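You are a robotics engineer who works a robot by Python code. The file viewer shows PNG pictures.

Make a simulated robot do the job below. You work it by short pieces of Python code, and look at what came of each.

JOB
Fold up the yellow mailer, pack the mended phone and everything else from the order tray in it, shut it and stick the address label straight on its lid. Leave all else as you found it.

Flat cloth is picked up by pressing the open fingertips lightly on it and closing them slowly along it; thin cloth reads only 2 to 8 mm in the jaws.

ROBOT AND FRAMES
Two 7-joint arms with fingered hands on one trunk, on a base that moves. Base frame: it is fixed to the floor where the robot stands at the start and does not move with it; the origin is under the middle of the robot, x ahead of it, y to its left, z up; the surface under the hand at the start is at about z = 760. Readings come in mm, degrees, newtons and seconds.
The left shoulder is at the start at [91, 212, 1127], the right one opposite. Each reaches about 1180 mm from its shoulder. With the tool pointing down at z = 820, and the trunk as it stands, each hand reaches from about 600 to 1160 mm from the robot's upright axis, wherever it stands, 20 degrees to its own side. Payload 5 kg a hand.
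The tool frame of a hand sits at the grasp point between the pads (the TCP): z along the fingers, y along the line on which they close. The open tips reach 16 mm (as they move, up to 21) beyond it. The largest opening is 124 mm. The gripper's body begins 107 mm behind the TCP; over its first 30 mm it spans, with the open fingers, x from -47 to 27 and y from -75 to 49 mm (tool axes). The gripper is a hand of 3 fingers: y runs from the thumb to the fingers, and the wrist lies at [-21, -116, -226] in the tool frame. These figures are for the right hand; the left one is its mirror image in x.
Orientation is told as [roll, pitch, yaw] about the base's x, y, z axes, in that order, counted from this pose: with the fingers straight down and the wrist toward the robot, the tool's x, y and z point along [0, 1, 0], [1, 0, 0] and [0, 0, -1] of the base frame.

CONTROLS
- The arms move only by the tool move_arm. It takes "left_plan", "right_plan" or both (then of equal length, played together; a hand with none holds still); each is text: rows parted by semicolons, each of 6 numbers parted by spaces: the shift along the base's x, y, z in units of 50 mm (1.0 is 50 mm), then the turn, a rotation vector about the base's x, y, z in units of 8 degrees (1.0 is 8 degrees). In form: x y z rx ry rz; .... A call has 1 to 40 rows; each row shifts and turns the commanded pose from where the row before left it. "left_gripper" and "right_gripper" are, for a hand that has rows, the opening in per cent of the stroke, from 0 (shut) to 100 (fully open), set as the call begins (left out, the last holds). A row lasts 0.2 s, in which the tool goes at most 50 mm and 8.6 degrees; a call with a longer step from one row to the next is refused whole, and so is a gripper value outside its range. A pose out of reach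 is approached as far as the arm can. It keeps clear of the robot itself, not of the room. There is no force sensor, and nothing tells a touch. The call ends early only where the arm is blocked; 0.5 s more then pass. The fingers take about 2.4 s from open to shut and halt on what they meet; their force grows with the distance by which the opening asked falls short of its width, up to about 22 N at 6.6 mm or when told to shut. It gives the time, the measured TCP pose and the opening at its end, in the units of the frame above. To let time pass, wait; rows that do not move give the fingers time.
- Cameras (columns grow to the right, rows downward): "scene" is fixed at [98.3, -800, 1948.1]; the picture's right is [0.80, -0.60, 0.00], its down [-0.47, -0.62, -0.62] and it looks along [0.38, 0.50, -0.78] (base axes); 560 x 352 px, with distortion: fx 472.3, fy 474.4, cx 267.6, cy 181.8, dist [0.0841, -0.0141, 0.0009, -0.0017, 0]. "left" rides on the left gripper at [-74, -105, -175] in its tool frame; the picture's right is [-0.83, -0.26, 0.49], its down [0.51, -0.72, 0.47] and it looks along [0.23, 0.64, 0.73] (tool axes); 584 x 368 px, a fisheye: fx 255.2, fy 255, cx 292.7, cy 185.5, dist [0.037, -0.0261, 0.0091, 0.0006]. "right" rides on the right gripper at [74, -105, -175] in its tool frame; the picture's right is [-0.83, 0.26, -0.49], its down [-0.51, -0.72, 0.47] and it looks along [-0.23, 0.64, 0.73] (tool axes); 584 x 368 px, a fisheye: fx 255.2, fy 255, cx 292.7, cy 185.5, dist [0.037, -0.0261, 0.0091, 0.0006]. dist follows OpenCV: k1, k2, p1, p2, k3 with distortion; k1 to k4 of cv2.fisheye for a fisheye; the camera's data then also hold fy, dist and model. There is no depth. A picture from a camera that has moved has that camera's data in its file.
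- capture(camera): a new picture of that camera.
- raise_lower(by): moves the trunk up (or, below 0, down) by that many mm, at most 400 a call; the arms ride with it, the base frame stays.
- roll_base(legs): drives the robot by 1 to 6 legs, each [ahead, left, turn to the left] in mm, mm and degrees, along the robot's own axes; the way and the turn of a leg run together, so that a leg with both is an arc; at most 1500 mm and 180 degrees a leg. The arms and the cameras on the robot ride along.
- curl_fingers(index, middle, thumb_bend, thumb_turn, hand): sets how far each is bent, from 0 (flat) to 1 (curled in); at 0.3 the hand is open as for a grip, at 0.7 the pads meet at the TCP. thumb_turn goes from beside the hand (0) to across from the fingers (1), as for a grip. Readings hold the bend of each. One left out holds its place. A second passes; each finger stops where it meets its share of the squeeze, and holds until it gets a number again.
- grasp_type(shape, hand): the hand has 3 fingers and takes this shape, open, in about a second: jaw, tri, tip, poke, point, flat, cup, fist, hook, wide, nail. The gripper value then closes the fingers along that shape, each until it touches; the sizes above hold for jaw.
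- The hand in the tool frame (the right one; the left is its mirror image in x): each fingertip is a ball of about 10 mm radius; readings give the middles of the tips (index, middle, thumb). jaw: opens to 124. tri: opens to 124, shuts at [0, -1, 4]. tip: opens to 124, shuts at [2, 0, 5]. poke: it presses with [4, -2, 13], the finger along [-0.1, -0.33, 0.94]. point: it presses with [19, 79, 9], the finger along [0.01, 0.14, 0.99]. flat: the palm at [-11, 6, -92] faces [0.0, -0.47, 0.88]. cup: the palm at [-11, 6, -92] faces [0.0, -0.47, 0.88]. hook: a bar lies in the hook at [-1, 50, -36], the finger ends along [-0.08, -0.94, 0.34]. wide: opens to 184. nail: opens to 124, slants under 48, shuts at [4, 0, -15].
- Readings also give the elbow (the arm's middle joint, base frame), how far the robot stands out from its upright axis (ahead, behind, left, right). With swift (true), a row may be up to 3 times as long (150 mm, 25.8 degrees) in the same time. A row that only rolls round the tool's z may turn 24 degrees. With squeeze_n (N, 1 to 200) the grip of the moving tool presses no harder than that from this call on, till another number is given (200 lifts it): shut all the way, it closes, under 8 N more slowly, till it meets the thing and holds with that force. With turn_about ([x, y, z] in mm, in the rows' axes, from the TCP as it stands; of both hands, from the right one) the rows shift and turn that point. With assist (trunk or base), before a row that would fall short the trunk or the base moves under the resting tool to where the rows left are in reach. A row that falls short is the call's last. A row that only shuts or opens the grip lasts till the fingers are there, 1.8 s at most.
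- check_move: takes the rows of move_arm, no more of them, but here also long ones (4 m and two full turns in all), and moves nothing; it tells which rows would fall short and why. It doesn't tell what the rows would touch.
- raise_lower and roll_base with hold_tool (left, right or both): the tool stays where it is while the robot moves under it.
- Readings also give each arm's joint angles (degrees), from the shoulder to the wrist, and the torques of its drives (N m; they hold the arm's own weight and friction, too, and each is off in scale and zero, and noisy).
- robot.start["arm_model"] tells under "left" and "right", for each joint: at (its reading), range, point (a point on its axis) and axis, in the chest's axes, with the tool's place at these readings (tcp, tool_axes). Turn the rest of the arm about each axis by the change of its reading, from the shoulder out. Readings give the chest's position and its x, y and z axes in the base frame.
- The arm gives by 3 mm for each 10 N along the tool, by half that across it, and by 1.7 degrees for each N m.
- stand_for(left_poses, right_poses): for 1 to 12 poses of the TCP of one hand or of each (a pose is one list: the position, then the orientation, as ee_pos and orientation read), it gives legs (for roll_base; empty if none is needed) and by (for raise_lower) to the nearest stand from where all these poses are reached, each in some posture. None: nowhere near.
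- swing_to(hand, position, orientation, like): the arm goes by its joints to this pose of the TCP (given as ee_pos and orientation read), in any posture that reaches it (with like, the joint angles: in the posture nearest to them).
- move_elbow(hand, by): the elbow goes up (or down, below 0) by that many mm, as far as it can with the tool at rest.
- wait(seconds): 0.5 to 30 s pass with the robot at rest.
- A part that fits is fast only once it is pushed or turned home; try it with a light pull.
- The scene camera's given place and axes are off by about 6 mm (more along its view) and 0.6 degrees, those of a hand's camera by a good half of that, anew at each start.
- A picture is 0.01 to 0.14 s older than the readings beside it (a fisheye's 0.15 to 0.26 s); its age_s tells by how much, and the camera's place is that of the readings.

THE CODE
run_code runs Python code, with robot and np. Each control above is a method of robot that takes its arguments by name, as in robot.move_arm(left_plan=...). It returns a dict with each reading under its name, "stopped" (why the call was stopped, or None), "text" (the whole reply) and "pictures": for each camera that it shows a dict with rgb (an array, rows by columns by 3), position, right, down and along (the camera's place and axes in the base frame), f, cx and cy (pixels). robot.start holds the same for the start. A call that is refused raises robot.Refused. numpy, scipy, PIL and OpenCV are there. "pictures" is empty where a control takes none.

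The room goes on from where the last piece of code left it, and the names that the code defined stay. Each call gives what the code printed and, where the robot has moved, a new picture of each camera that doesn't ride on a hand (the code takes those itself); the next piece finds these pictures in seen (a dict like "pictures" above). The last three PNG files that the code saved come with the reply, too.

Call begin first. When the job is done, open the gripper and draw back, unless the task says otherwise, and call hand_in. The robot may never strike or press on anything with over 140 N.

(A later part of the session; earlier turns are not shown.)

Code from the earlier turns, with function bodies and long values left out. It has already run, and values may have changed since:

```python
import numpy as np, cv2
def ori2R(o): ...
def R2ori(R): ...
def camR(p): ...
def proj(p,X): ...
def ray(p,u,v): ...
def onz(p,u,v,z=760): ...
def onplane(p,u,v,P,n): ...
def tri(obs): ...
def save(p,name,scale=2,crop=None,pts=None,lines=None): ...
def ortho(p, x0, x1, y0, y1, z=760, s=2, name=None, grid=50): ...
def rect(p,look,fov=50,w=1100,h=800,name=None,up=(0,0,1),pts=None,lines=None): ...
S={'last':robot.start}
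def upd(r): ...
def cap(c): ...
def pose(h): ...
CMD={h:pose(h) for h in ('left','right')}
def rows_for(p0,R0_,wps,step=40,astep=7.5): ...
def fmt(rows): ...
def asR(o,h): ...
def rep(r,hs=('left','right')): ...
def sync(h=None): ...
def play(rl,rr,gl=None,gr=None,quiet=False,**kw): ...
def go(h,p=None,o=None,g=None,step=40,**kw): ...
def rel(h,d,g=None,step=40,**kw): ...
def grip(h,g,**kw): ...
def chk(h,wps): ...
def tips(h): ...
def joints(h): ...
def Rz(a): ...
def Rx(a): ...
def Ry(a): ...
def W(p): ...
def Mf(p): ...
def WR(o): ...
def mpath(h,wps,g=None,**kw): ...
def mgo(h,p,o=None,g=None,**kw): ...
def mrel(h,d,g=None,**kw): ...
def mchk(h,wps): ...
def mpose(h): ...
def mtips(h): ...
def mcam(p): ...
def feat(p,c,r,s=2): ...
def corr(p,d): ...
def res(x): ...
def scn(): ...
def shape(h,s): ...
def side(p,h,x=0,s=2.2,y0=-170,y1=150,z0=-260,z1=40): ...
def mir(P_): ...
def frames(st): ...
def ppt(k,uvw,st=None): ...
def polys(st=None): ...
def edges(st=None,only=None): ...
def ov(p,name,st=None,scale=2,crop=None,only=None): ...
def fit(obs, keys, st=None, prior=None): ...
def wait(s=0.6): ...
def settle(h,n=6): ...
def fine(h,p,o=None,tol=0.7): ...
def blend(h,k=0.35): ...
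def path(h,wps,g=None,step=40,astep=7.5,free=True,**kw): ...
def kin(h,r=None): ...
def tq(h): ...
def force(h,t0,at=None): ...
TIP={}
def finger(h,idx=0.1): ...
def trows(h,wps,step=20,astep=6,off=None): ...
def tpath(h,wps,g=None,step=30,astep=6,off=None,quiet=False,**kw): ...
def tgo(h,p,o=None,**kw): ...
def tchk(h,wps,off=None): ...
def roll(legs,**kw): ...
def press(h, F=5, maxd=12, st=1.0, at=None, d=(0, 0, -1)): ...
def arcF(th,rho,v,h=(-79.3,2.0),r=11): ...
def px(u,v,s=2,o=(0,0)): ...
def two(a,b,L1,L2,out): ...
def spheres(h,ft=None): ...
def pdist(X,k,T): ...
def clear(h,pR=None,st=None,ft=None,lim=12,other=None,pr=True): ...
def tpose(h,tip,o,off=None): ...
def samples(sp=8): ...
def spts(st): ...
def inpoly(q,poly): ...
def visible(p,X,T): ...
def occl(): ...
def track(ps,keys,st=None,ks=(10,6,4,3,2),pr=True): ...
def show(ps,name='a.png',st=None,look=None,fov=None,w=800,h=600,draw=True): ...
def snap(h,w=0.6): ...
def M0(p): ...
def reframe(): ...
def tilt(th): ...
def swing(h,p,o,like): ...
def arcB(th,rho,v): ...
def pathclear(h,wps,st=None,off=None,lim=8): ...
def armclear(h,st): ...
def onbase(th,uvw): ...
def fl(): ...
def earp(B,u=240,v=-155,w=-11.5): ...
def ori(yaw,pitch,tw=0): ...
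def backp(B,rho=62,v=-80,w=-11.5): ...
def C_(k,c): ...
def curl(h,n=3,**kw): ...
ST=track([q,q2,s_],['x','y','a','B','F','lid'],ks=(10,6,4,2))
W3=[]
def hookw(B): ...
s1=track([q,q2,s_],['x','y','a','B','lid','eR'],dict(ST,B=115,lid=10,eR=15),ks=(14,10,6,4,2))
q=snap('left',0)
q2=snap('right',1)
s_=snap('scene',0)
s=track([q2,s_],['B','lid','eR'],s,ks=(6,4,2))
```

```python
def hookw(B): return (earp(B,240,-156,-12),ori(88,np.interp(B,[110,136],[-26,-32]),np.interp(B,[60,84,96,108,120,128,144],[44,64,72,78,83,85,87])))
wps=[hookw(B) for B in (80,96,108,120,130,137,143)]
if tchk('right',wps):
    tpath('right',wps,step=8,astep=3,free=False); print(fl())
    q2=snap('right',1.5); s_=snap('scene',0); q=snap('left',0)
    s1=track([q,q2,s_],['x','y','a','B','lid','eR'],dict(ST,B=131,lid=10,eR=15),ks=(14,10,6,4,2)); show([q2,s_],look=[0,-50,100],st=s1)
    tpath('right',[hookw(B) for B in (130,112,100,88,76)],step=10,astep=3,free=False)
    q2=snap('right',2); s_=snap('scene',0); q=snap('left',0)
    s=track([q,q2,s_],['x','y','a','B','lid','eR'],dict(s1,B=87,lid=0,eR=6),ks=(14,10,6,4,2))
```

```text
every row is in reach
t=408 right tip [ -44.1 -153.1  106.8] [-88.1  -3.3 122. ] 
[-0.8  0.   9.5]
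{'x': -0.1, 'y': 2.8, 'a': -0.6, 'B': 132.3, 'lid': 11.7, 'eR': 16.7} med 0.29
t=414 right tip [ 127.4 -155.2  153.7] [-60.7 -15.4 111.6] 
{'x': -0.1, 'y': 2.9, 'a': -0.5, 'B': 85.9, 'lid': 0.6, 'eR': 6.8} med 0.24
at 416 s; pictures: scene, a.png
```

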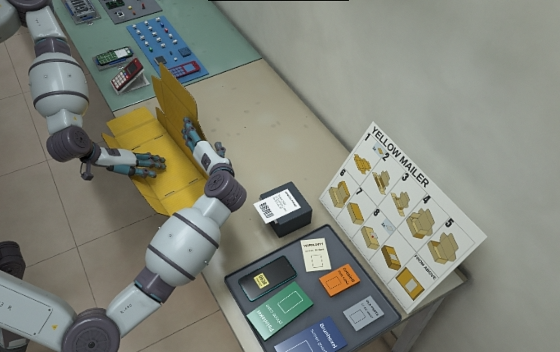

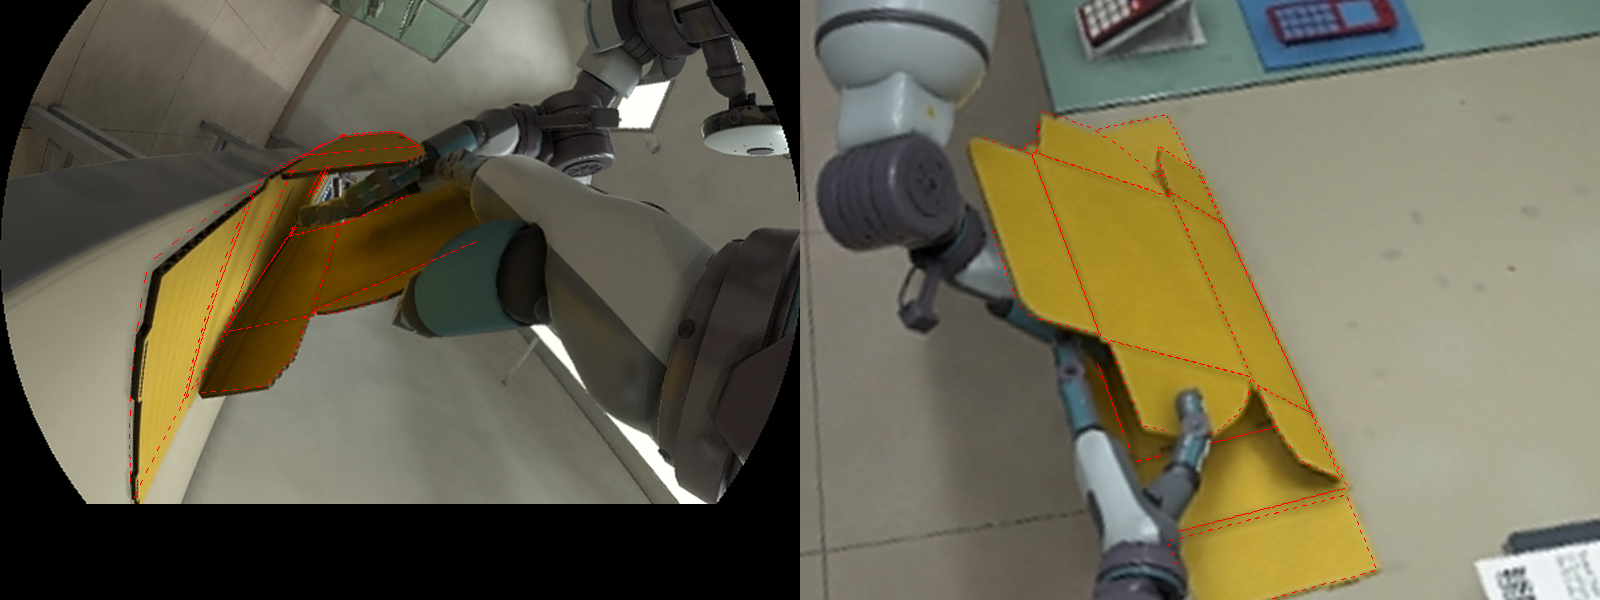

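```python
ST=dict(s); reframe()
t=Mf(CMD['right'][0]+CMD['right'][1]@TIP['right'])
wps=[(t+[-10,-70,10],None),([-20,-300,200],ori(70,-20,25)),([-170,-330,170],[0,-20,40])]
pathclear('right',wps,lim=15)
if tchk('right',wps): tpath('right',wps[:1],step=12); tpath('right',wps[1:])
mrel('left',[0,0,15],free=False); blend('left',1)
tpath('left',[([-30,10,90],[0,10,0]),([-90,60,190],[0,5,-20])])
shape('left','jaw'); finger('right'); settle('left'); joints('right'); joints('left')
oh=Ry(-8)@ori2R([0,0,-90])
for F in (56,90,136): clear('left',(W([18,5,17]),WR(oh)),dict(ST,F=F),lim=20)
```

```text
frame [-77.6  -7.6] 7.6
clear {'lid-middle': 0, 'eR-palm': 13, 'eR-middle': 5}
every row is in reach
t=418 right tip [ 119.7 -227.5  164.2] [-60.7 -15.4 112.1] 
t=421 right tip [-171.4 -332.1  169.7] [ -0.1 -19.8  39.6] 
t=421.4 stop=None | l [301.4, 199.2, 765.1] [0.1, 5.4, -1.9] gap 119.0
  err left [ 18.5 -28.6 -24.7]
t=423 left tip [-67.6  45.6 160.2] [ -0.7   7.1 -14.1] 
jaw [0.27, 0.27, 0.32, 0.91] [[-8.9, 76.5, 1.4], [15.6, 78.5, 3.9], [-12.2, -63.0, 4.8]] 119.9
point [0.27, 0.98, 0.97, 0.58] [[18.4, 78.9, -0.3], [-14.0, -8.9, -66.0], [24.5, 40.6, -32.3]] 0.0
right [0.28, 1.0, 1.0, 0.86] [[19.6, 76.7, -0.6], [-13.9, -8.3, -70.0], [22.8, 36.8, -33.4]] 119.0
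right [0.09, 1.0, 1.0, 0.86] [[13.4, 105.3, -16.4], [-13.9, -8.3, -70.0], [22.8, 36.8, -33.4]] 55.7
left [0.3, 0.3, 0.29, 0.97] [[-9.3, 71.0, 4.3], [16.7, 71.5, 4.8], [0.4, -73.1, 1.2]] 117.4
right [59.8, 104.9, -38.0, 127.3, 136.5, -22.5, -50.6] elbow [-299.6, -371.3, 1222.0]
left [148.4, 41.3, -108.1, 143.9, 68.4, -77.2, 99.5] elbow [256.4, 736.5, 1257.5]
{'base-middle': 3, 'base-index': -1, 'base-thumb': 3, 'table-index': 0, 'table-thumb': 4, 'table-middle': 4}
{'base-middle': 3, 'base-index': -1, 'base-thumb': 3, 'table-index': 0, 'table-thumb': 4, 'table-middle': 4}
{'base-middle': 3, 'base-index': -1, 'base-thumb': 3, 'F-thumb': 19, 'F-index': 14, 'table-index': 0, 'table-thumb': 4, 'table-middle': 4}
at 431 s; pictures: scene
```

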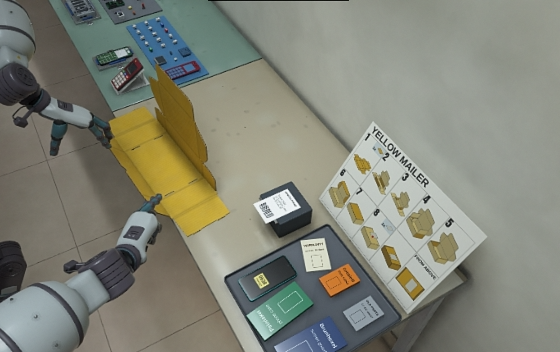

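```python
roll([[-130,0,0]])
q2=snap('right',0); s_=snap('scene',0); q=snap('left',0)
ST=track([q,q2,s_],['x','y','a','B','F','lid','eR'],ks=(10,6,4,2)); reframe()
wl=[([-60,80,200],[0,0,-50]),([-10,10,150],oh),([18,5,40],oh)]
pathclear('left',wl,off=[0,0,0],lim=15)
def arcF2(th,v=-45,rho=60): return ppt('F',(-79.3-rho,v,-11.5),dict(ST,F=th))
wr=[([-190,-110,70],[0,-18,25]),(np.array(arcF2(56))+[-20,-8,-3],[0,-22,22])]
pathclear('right',wr,lim=15)
wr2=[(arcF2(th),[0,pit,22]) for th,pit in ((56,-22),(75,-18),(95,-14),(115,-10),(138,-10))]
for (w,th) in zip(wr2,(56,75,95,115,138)): clear('right',tpose('right',*w),dict(ST,F=th),other=(W([18,5,17]),WR(oh)),lim=10)
mchk('left',wl); tchk('right',wr+wr2)
```

```text
None [-393.3, 333.4, -8.8] (array([-328.3,   81.5,  151.9]), array([ -0.4,   7.3, -13.9])) (array([-307.8, -321.8,  156.9]), array([  0. , -19.8,  39.8]))
{'x': -0.9, 'y': -2.6, 'a': 0.1, 'B': 89.2, 'F': 56.0, 'lid': -1.1, 'eR': 5.6} med 0.27
frame [-78.1 -10.3] 7.8
clear {}
clear {}
{'F-index': 1}
{'F-index': 0}
{'F-index': 0}
{'F-index': 0}
{'F-index': 1, 'other:index-index': 26}
every row is in reach
left fingertips at the last pose, as now bent (base frame): [[441.0, 133.0, 795.0], [466.0, 131.0, 797.0], [454.0, 276.0, 798.0]]
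every row is in reach
at 438 s; pictures: scene
```

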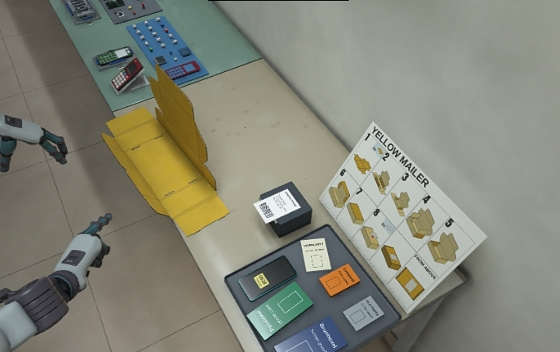

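```python
mpath('left',wl); mgo('left',[18,5,24],step=10); press('left',8,at=lambda:tips('left')[:2].mean(0))
def fl(): return force('left',S['t0left'],tips('left')[:2].mean(0))
tpath('right',wr)
def pitF(th): return [0,np.interp(th,[56,115],[-22,-10]),22]
tpath('right',[(arcF2(th),pitF(th)) for th in (56,70,85,100,112,124,136)],step=7,astep=3,free=False); print(fl())
q=snap('left',1); q2=snap('right',0); s_=snap('scene',0)
s1=track([q,q2,s_],['x','y','a','F','B'],dict(ST,F=131),ks=(14,10,6,4,2)); show([q,s_],st=s1)
tpath('right',[(arcF2(th),pitF(th)) for th in (120,100,80)]+[([-150,-70,80],None)],step=10,astep=3,free=False)
q=snap('left',1.5); q2=snap('right',0); s_=snap('scene',0)
s=track([q,q2,s_],['x','y','a','F','B'],dict(s1,F=87),ks=(14,10,6,4,2)); show([q,s_],'b.png',st=s)
```

```text
t=444.0 stop=None | l [451.3, 203.4, 800.0] [8.0, 0.1, -91.9] gap 117.4
t=444.8 stop=None | l [451.4, 203.5, 782.5] [8.0, 0.1, -91.9] gap 117.4
  err left [-0.5  1.   7.2]
press left steps 12 f [ 0.3  3.5 11.1] cmd [17.7  5.1  9.6] tips [[10.1, -64.2, 13.4], [34.4, -65.9, 15.2], [17.3, 74.1, 14.2]]
t=456 right tip [-141.7  -55.8   43.3] [ -0.3 -22.   22.1] 
t=460 right tip [-46.7 -44.1  53.9] [ -0.  -10.8  22.5] 
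[-0.1  1.8 10.4]
{'x': 0.4, 'y': -1.8, 'a': 0.0, 'F': 130.2, 'B': 89.5} med 0.26
t=466 right tip [-150.8  -69.7   79.6] [ -0.2 -17.2  22. ] 
{'x': 0.0, 'y': -1.4, 'a': -0.1, 'F': 87.9, 'B': 89.4} med 0.24
at 468 s; pictures: scene, a.png, b.png
```

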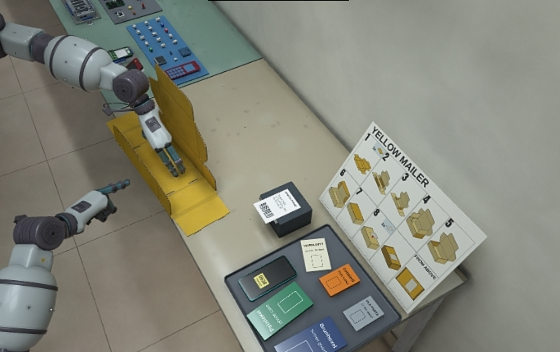

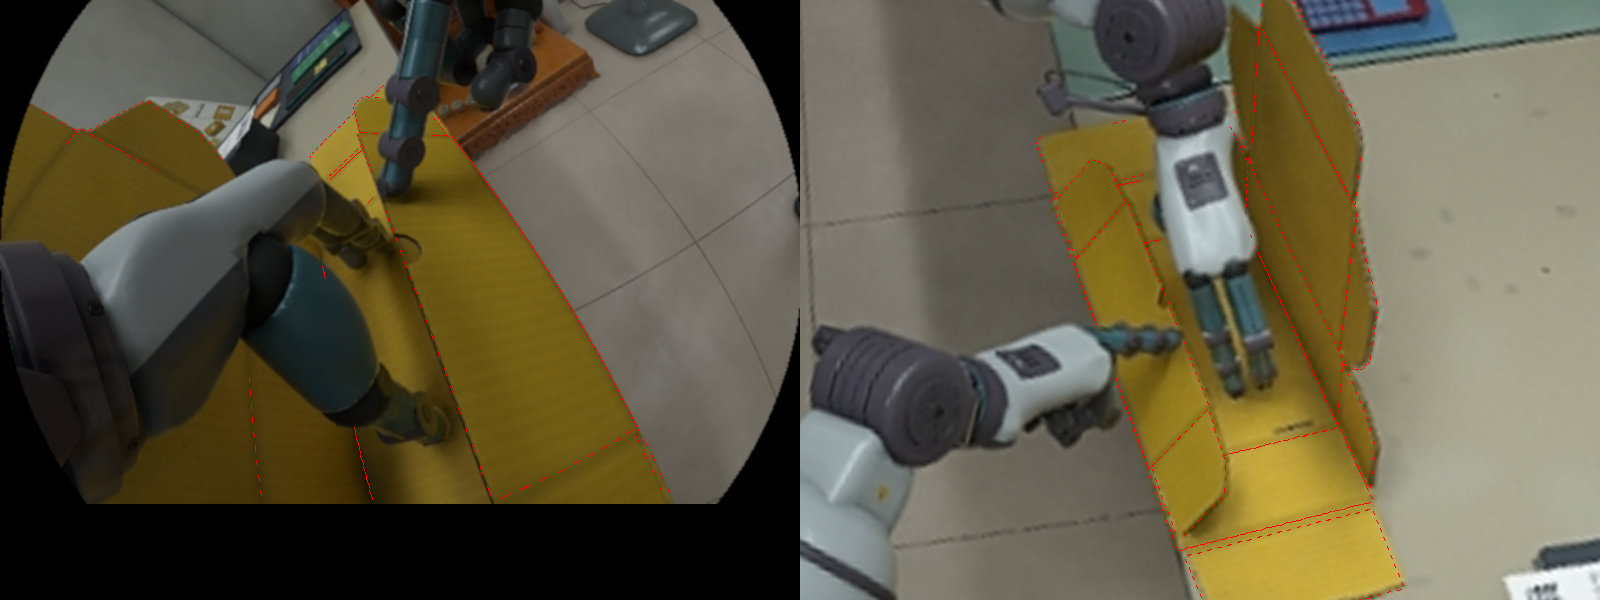

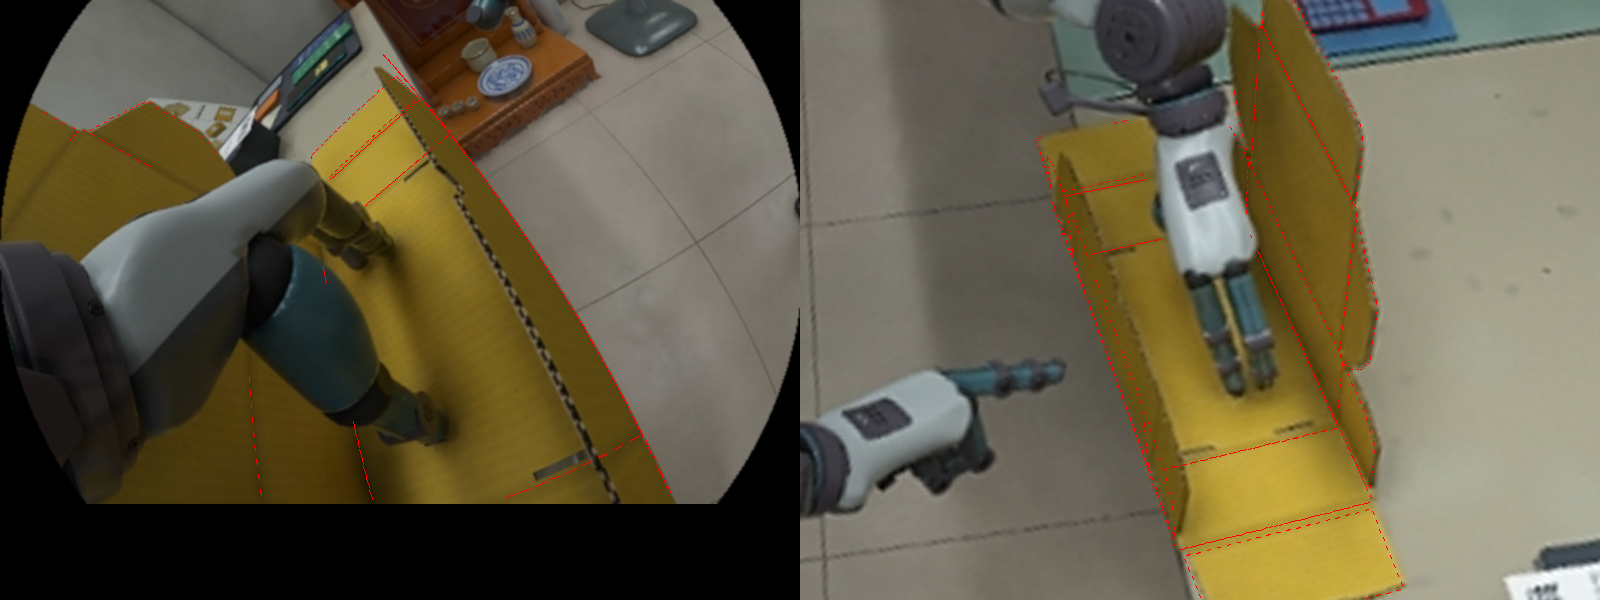

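```python
ST=track([q,q2,s_],['x','y','a','F','B','fR','fL','bR','bL','eR','lid'],dict(s,fR=10),ks=(8,6,4,2)); reframe()
mrel('left',[0,0,14],free=False); blend('left',1)
o2=Ry(6)@ori2R([0,0,-91])
wl=[([-40,0,26],o2),([-66,0,26],None)]
pathclear('left',wl,off=[0,0,0],lim=6)
mpath('left',wl[:1],step=12); mpath('left',wl[1:],step=4); print(mtips('left'))
mgo('left',[-30,0,30],step=12)
def look(keys,st=None,ks=(12,8,6,4,2),name='a.png',cams=('left','right','scene'),shw=None,w=0.8,**kw):
    global LP
    wait(w); LP={c:snap(c,0) for c in cams}
    s=track(list(LP.values()),keys,st,ks)
    if shw: show([LP[c] for c in shw],name,st=s,**kw)
    return s
ST=look(['x','y','a','F','B'],dict(ST,a=-4),shw=('left','scene')); reframe()
```

```text
{'x': 0.0, 'y': -1.6, 'a': -0.1, 'F': 87.9, 'B': 89.4, 'fR': 4.8, 'fL': -0.5, 'bR': -2.9, 'bL': 1.6, 'eR': 7.0, 'lid': -1.1} med 0.23
frame [-77.9 -11.8] 7.7
t=470.9 stop=None | l [452.9, 203.8, 784.1] [8.2, -0.1, -91.8] gap 116.3
clear {'F-index': -6, 'F-thumb': -1}
t=472.5 stop=None | l [391.8, 199.6, 786.7] [-6.2, -0.1, -92.7] gap 117.6
t=474.4 stop=None | l [367.0, 199.5, 784.7] [-6.2, -0.1, -92.6] gap 118.3
[[-78.2 -74.8  23.3]
 [-52.4 -72.3  19. ]
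 [-67.4  71.8  22.6]]
t=475.7 stop=None | l [404.2, 198.9, 788.7] [-6.3, -0.1, -92.7] gap 118.2
{'x': -9.4, 'y': -1.9, 'a': -0.8, 'F': 89.7, 'B': 90.0} med 0.31
frame [-86.9 -15. ] 6.9
at 476 s; pictures: scene, a.png
```

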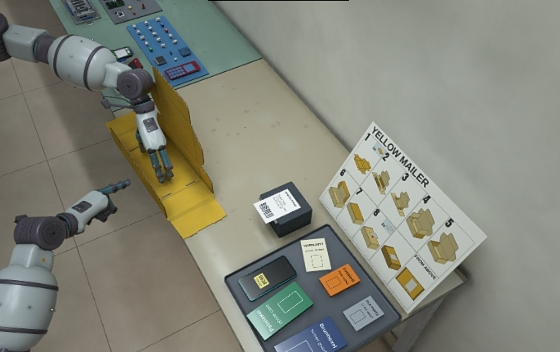

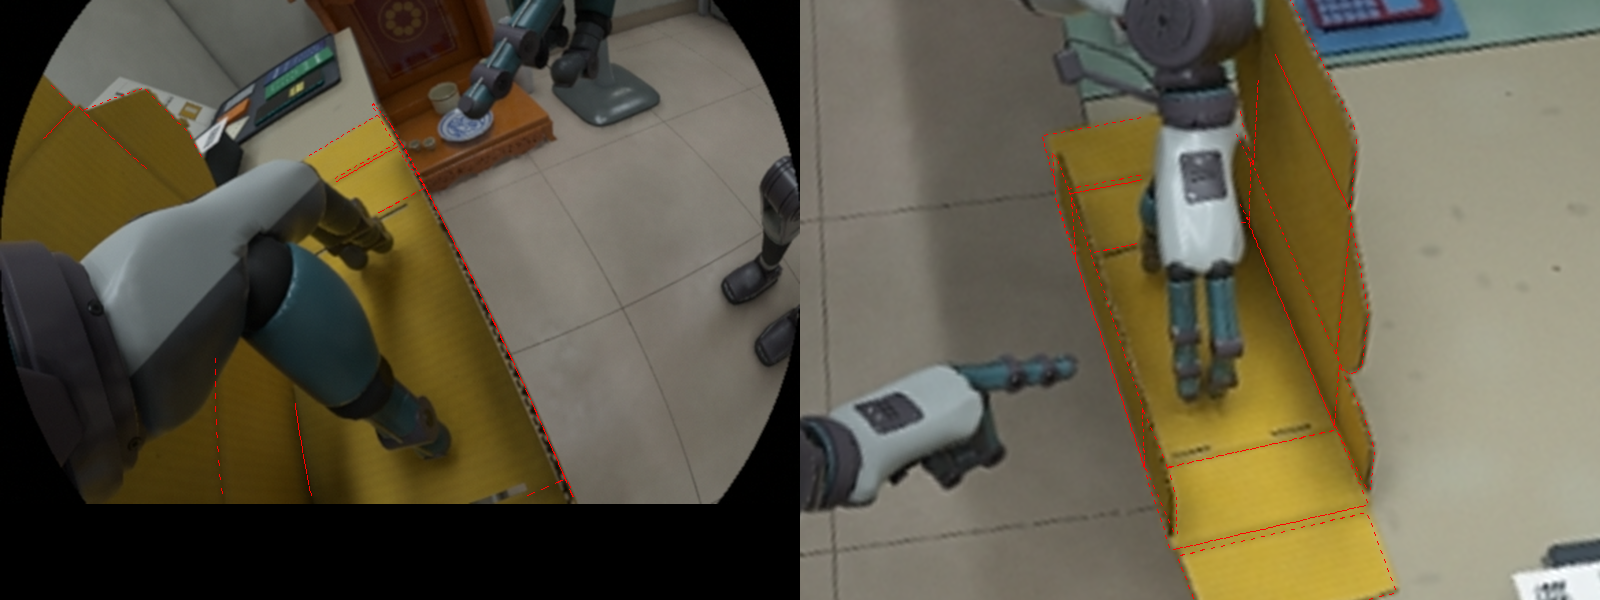

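```python
def flapw(k,th,rho=56,z=30,st=None):
    sg=1 if k[1]=='L' else -1; u=(79.3+z)*(1 if k[0]=='b' else -1)
    return ppt(k,(u,sg*(120+rho),-11.5),dict(st or ST,**{k:th}))
wr=[([-120,-260,150],[0,-10,45]),([60,-270,120],[0,0,75]),([110,-230,50],[0,0,82]),([108,-150,25],[0,0,86]),([91,-150,25],None)]
pathclear('right',wr,lim=12); tchk('right',wr)
for th in (0,45,90,138):
    clear('right',tpose('right',flapw('bR',th),[0,0,82]),dict(ST,bR=th),lim=10,other=(W([0,30,17]),WR([0,0,-90])))
```

```text
clear {'label-middle': 1, 'bR-index': 0, 'bR-thumb': 10}
right hand would fall short: row 5, 6 (row 5: the arm is stretched; short by 23.0 mm and 2.0 degrees; another posture of the arm reaches the last pose; with assist the robot looks for a place from which the rows are in reach)
{'bR-index': 4}
{'bR-index': 3}
{'bR-index': -6}
{'bR-index': -10, 'eR-palm': 4, 'other:index-middle': 30}
at 476 s; pictures: scene
```

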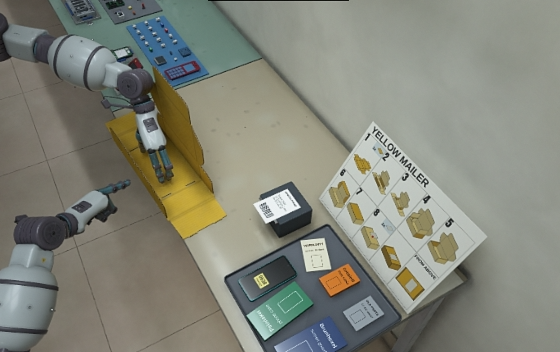

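```python
print(TIP['right'],S['last']['right_fingertips'],S['last']['right_bend'])
roll([[70,0,0]],hold_tool='both')
print(S['last']['right_fingertips'])
```

```text
[ 13.4 105.3 -16.4] [[4.3, 113.5, -23.9], [-13.9, -8.3, -70.0], [22.8, 36.8, -33.4]] [0.03, 1.0, 1.0, 0.87]
None [-335.0, 321.9, -9.1] (array([-21. ,   1.7,  28.4]), array([ -6.3,  -0.1, -90. ])) (array([-223.4, -117.7,   33.7]), array([ -0.1, -17.2,  23. ]))
[[4.3, 113.5, -23.9], [-13.9, -8.3, -70.0], [22.8, 36.8, -33.4]]
at 480 s; pictures: scene
```

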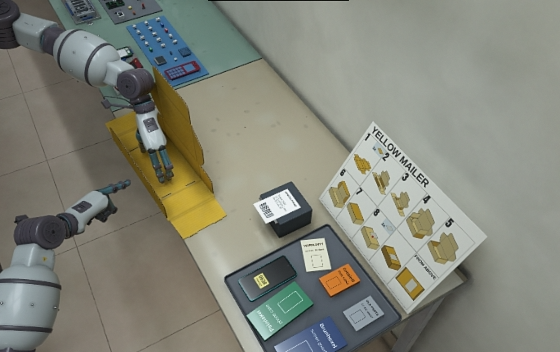

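```python
TI={'left':0,'right':0}
def retip(h): TIP[h]=np.array(S['last'][h+'_fingertips'][TI[h]])
def follow(h,wps,step=8,astep=3,**kw):
    for w in wps:
        retip(h); r=tpath(h,[w],step=step,astep=astep,free=False,quiet=True,**kw)
        if r['stopped']: break
    retip(h); print(h,'tip',mtips(h)[TI[h]],'target',None if w[0] is None else np.round(w[0],1),'bend',r[h+'_bend'])
retip('right')
wr=[([-120,-260,150],[0,-5,45]),([50,-250,130],[0,5,72]),([108,-215,60],[0,5,80]),([108,-150,22],[0,3,84])]
pathclear('right',wr,lim=12)
if tchk('right',wr):
    tpath('right',wr[:2]); tpath('right',wr[2:],step=15)
    follow('right',[([92,-140,22],None),([78,-138,22],None)],step=3); tgo('right',[100,-150,22],step=8)
    ST=look(['x','y','a','bR'],dict(ST,a=-2.5,x=-5),shw=('right','scene')); reframe()
```

```text
clear {'bR-index': 5, 'table-index': 11}
every row is in reach
t=483 right tip [  54.3 -248.9  129. ] [ 0.3  4.5 71.9] 
t=486 right tip [ 107.8 -151.    24.1] [-0.2  3.3 83.8] 
right tip [  78.6 -138.2   21.9] target [  78 -138   22] bend [0.03, 1.0, 1.0, 0.87]
t=491 right tip [  97.6 -150.5   21.2] [-0.1  3.3 83.8] 
{'x': -5.4, 'y': 6.5, 'a': -3.9, 'bR': -8.7} med 0.23
frame [-93.   -9.2] 3.1
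at 492 s; pictures: scene, a.png
```

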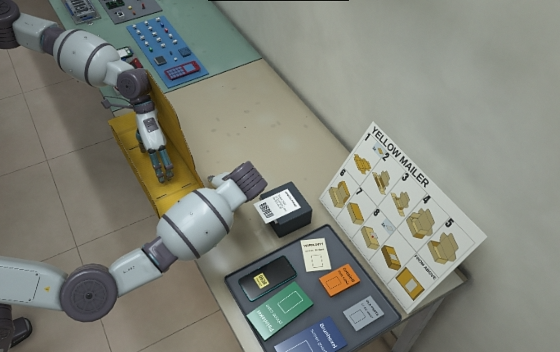

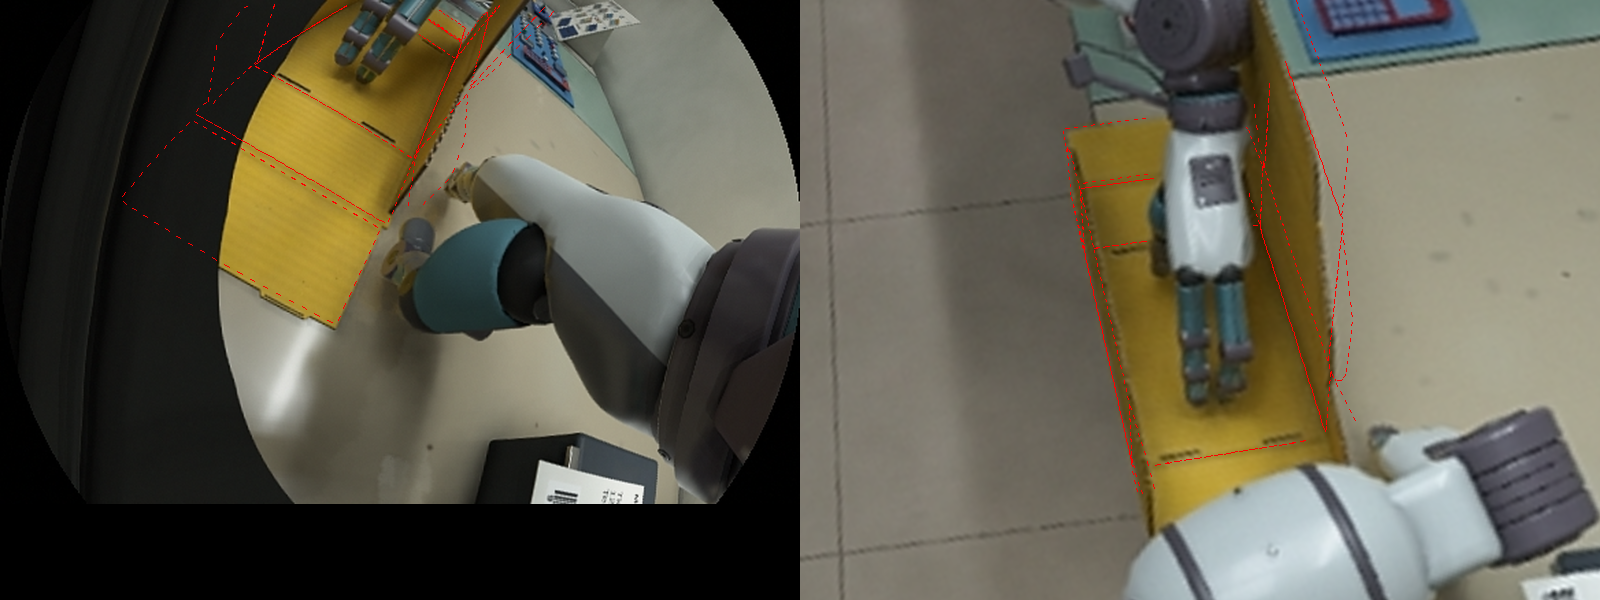

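```python
ST=track(list(LP.values()),['x','y','a','B','lid','F','bR','fR'],dict(ST,B=93,bR=0),ks=(10,6,4,2)); show([LP['left'],LP['scene']]); reframe()
clear('left',(W([5,35,17]),WR([0,0,-90])),lim=30); armclear('left',ST)
```

```text
{'x': 0.1, 'y': -3.5, 'a': -0.1, 'B': 93.2, 'lid': 1.1, 'F': 89.6, 'bR': 1.2, 'fR': 2.6} med 0.25
frame [-92.7 -12.6] 3.0
{'base-index': 2, 'base-middle': 0, 'base-thumb': 3, 'lid-palm': 17, 'lid-wrist': -8, 'tuck-wrist': -7, 'eL-palm': 22, 'eL-wrist': -15, 'sL-thumb': 10, 'table-index': 3, 'table-middle': 1, 'table-thumb': 4}
forearm {'lid': -26, 'tuck': -30, 'eL': -23}
at 492 s; pictures: a.png
```

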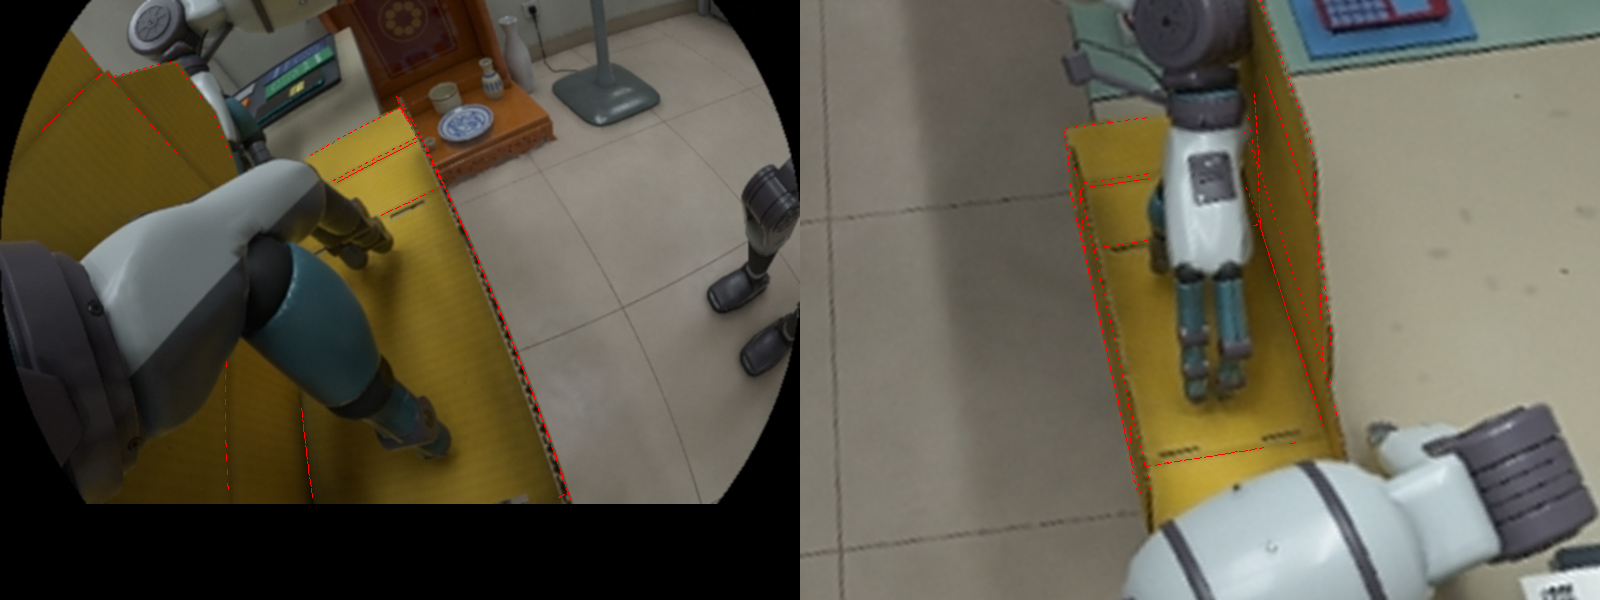

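```python
oh=Ry(-12)@ori2R([0,0,-88])
mgo('left',[0,35,34],oh,g=70,step=10); wait(1); print(S['last']['left_fingertips']); clear('left',pose('left'),lim=25); armclear('left',ST)
mgo('left',[2,35,28],step=5); press('left',7,maxd=20,at=lambda:tips('left')[:2].mean(0))
retip('right')
wb=[(flapw('bR',th),[0,3,y]) for th,y in ((0,84),(20,84),(40,84),(60,82),(80,80),(100,78),(120,75),(140,72))]
for w,th in zip(wb,range(0,141,20)): clear('right',tpose('right',*w),dict(ST,bR=th),lim=8)
tchk('right',wb)
```

```text
t=493.1 stop=None | l [423.6, 234.2, 794.9] [12.3, -0.4, -94.7] gap 87.3
[[-9.1, 53.1, 5.4], [15.1, 53.8, 4.8], [0.2, -54.7, 4.1]]
{'base-middle': 22, 'base-thumb': 18, 'base-index': 17, 'table-middle': 23, 'table-thumb': 19, 'table-index': 18}
forearm {'lid': 35, 'tuck': 31, 'eL': 34}
t=495.0 stop=None | l [425.8, 233.3, 787.9] [12.2, -0.4, -94.6] gap 87.8
press left steps 10 f [0.6 0.6 7.2] cmd [ 2.2 35.  16.1] tips [[-4.1, -19.2, 14.2], [18.7, -19.1, 19.4], [0.8, 88.9, 15.3]]
{'bR-index': -3}
{'bR-index': 1}
{'bR-index': 1}
{'bR-index': 1}
{'bR-index': 1}
{'bR-index': 1}
{'bR-index': 0}
{'bR-index': 1}
every row is in reach
at 500 s; pictures: scene
```

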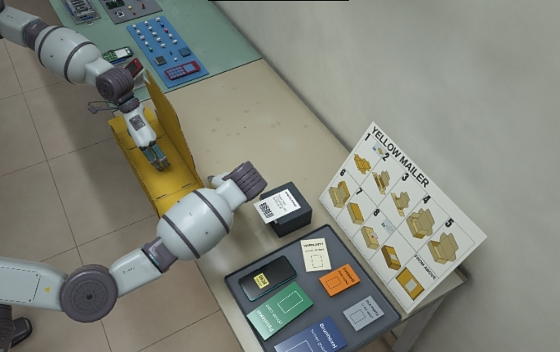

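```python
tgo('right',flapw('bR',0)+[8,0,0],[0,3,84],step=10)
follow('right',wb[:5],step=6)
s=look(['x','y','a','B','bR'],dict(ST,bR=76),shw=('right','left'))
```

```text
t=502 right tip [  96.8 -175.6   31.9] [-0.3  2.9 84. ] 
right tip [  26.3 -145.1   30.7] target [  24.6 -141.    28. ] bend [0.01, 1.0, 1.0, 0.87]
{'x': -5.2, 'y': 9.4, 'a': -3.8, 'B': 95.7, 'bR': 60.6} med 0.1
at 509 s; pictures: scene, a.png
```

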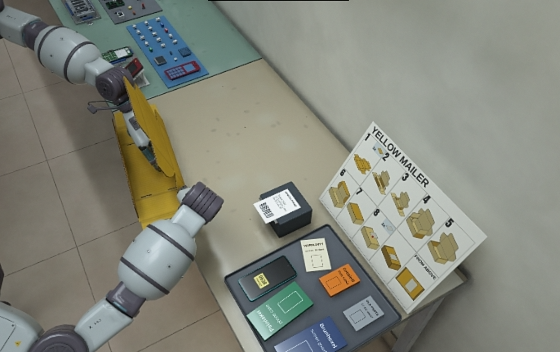

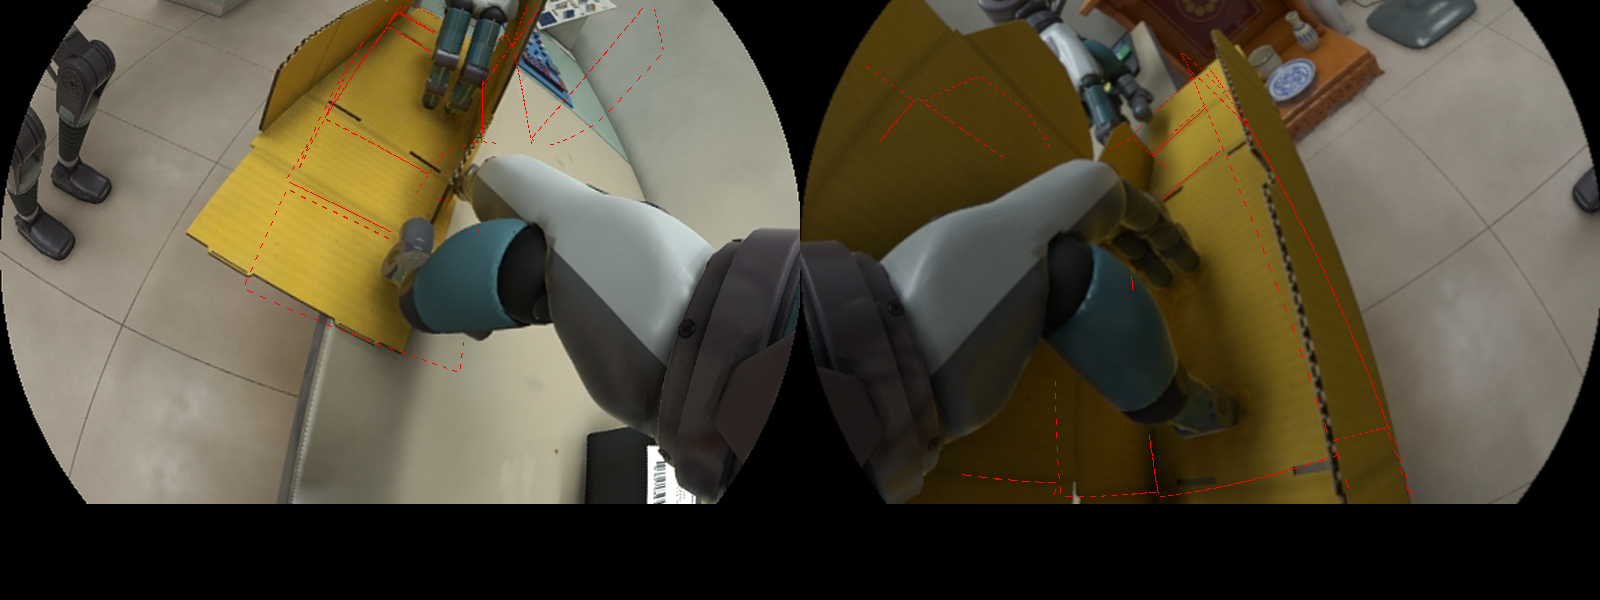

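```python
s=track(list(LP.values()),['x','y','a','B','bR','F'],dict(ST,x=-18,y=8,a=-11,B=106,bR=10),ks=(24,18,12,8,6,4,2))
show([LP['right'],LP['scene']],st=s,look=[0,-60,40]); show([LP['right'],LP['left']],'b.png',st=s,look=[60,-150,30],fov=110,draw=False); print(fl(),mtips('left'))
```

```text
{'x': -18.7, 'y': 15.7, 'a': -10.1, 'B': 105.2, 'bR': 11.3, 'F': 91.4} med 0.24
[-3.1  2.1  9.6] [[ -5.4 -18.1  15.9]
 [ 17.6 -17.4  20.7]
 [ -0.6  89.4  17.8]]
at 509 s; pictures: a.png, b.png
```

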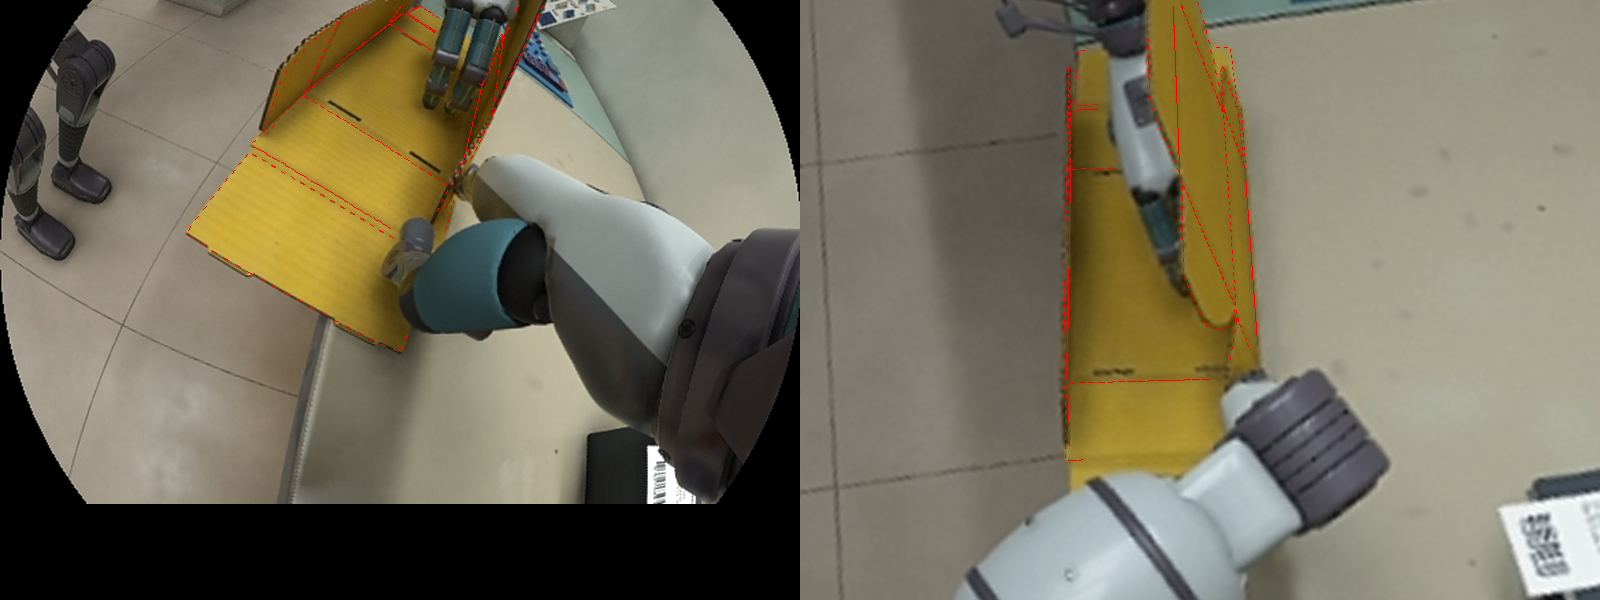

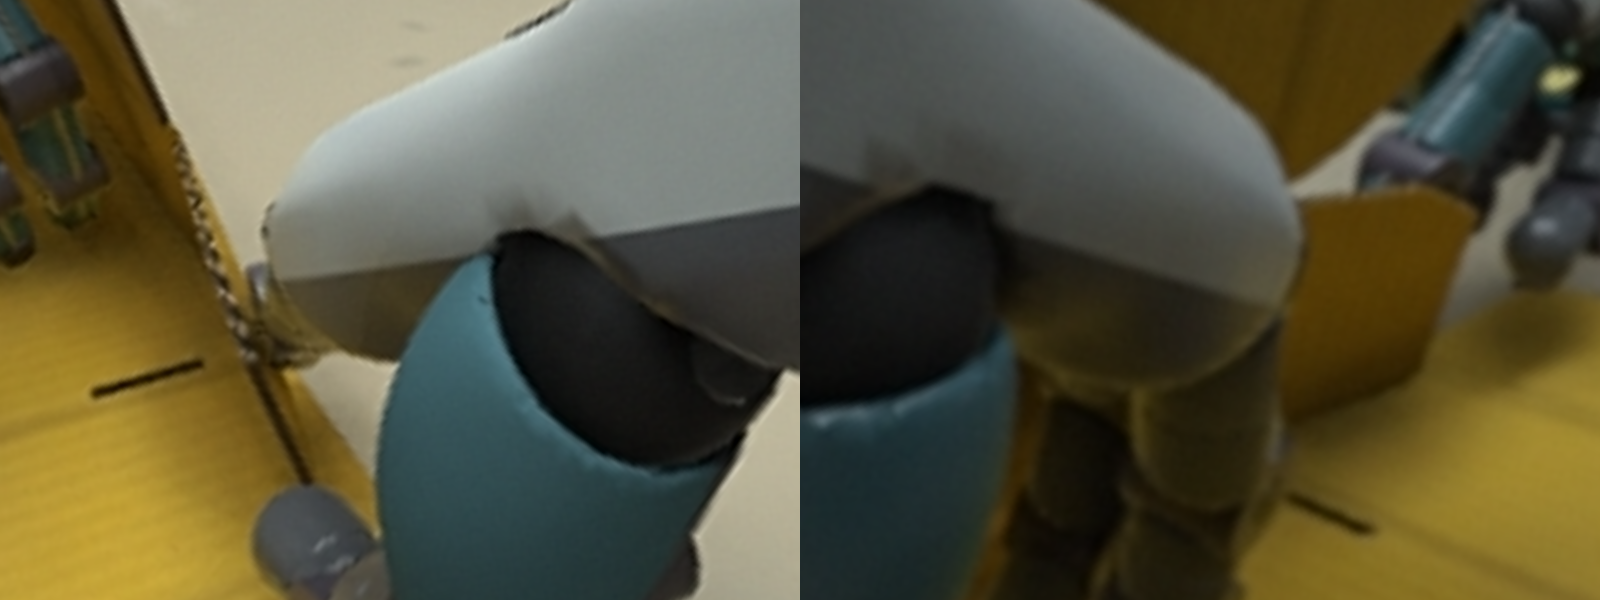

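```python
ST=dict(s); reframe()
t=mtips('right')[0]
follow('right',[(t+[12,-3,0],None),(t+[30,-15,0],None)],step=5); blend('right')
tpath('right',[(t+[35,-70,50],None),([30,-290,150],[0,0,80])],step=15)
ST=look(['x','y','a','B','bR','F','lid','fR'],dict(ST,B=96,bR=4),shw=('right','scene')); reframe(); print(fl())
```

```text
frame [-112.2    2.1] -7.1
right tip [ 100.9 -165.7   32.6] target [ 102.4 -165.3   30.6] bend [0.0, 1.0, 1.0, 0.87]
t=515 right tip [  29.3 -289.8  150.4] [-0.3  0.  80.1] 
{'x': -0.1, 'y': 1.7, 'a': -0.1, 'B': 93.9, 'bR': 3.2, 'F': 91.4, 'lid': 6.3, 'fR': -1.3} med 0.31
frame [-112.1    3.7] -7.2
[0.1 0.6 7.6]
at 516 s; pictures: scene, a.png
```

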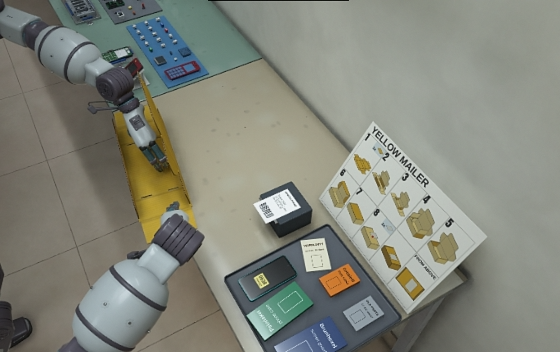

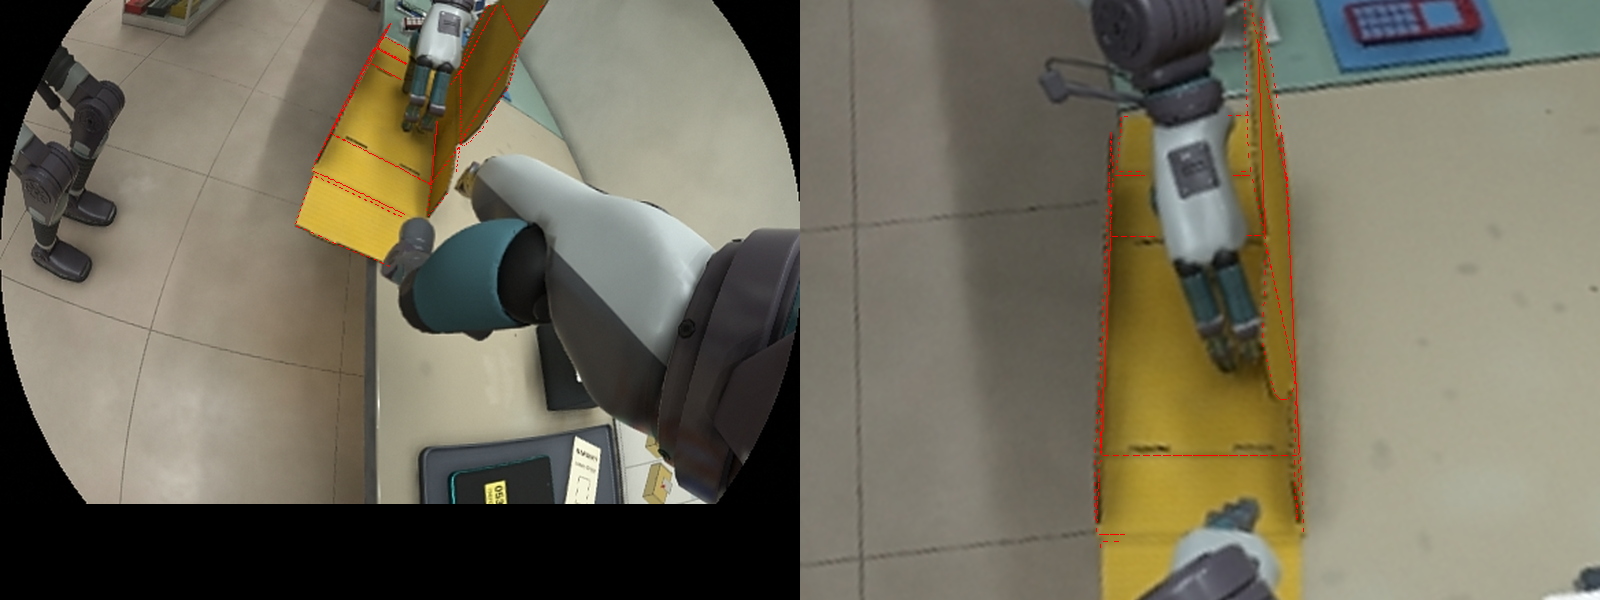

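```python
mrel('left',[0,0,16],free=False); blend('left',1); print(mpose('left'))
curl('right',n=1,index=0.08); retip('right')
wr=[([-150,-260,150],[0,-5,55]),([-150,-150,60],[0,-15,40]),([-105,-112,16],[0,-15,40])]
pathclear('right',wr,lim=12)
if tchk('right',wr):
    tpath('right',wr[:2]); tpath('right',wr[2:],step=15)
    follow('right',[([-90,-108,16],None),([-68,-106,16],None)],step=3)
    s=look(['x','y','a'],dict(ST,x=12,a=5),ks=(20,14,10,6,4,2),shw=('right','scene'))
```

```text
t=516.7 stop=None | l [424.2, 233.7, 791.8] [12.0, -0.3, -94.7] gap 86.5
(array([16. , 21. , 32.3]), array([ 12. ,  -0.3, -78. ]))
right [0.06, 1.0, 1.0, 0.87] [[15.0, 109.1, -17.9], [-13.9, -8.3, -70.0], [22.8, 36.8, -33.4]] 58.7
clear {}
right hand would fall short: row 3, 4 (row 3: joint 4 at its end (1 is at the shoulder); short by 92.0 mm and 10.0 degrees; another posture of the arm reaches the last pose; with assist the robot looks for a place from which the rows are in reach)
at 520 s; pictures: scene
```

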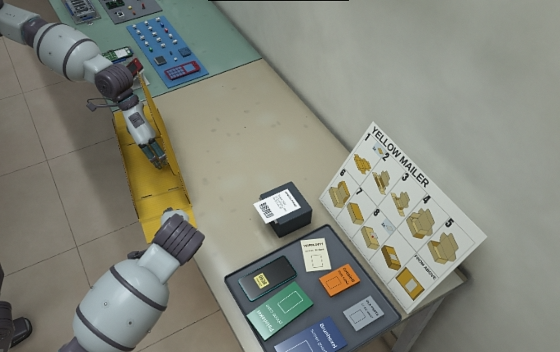

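```python
wr=[([0,-200,130],[0,3,65]),([35,-115,50],[0,3,60]),([55,-102,20],None)]
pathclear('right',wr+[([66,-100,20],None)],lim=12)
if tchk('right',wr):
    tpath('right',wr,step=15)
    follow('right',[([70,-102,20],None),([92,-102,20],None)],step=3)
    s=look(['x','y','a','B'],dict(ST,x=12,a=5),ks=(20,14,10,6,4,2),shw=('right','scene'))
```

```text
clear {'eR-palm': 3, 'base-index': 8, 'B-index': 1, 'table-index': 9, 'bR-middle': 9, 'bR-index': 7, 'eR-middle': 9}
every row is in reach
t=525 right tip [  55.3 -100.8   19.3] [ 0.1  3.1 60.2] 
right tip [  89.2 -104.9   18.9] target [  92 -102   20] bend [0.07, 1.0, 1.0, 0.87]
{'x': 15.6, 'y': -3.9, 'a': 5.5, 'B': 94.4} med 0.23
at 529 s; pictures: scene, a.png
```

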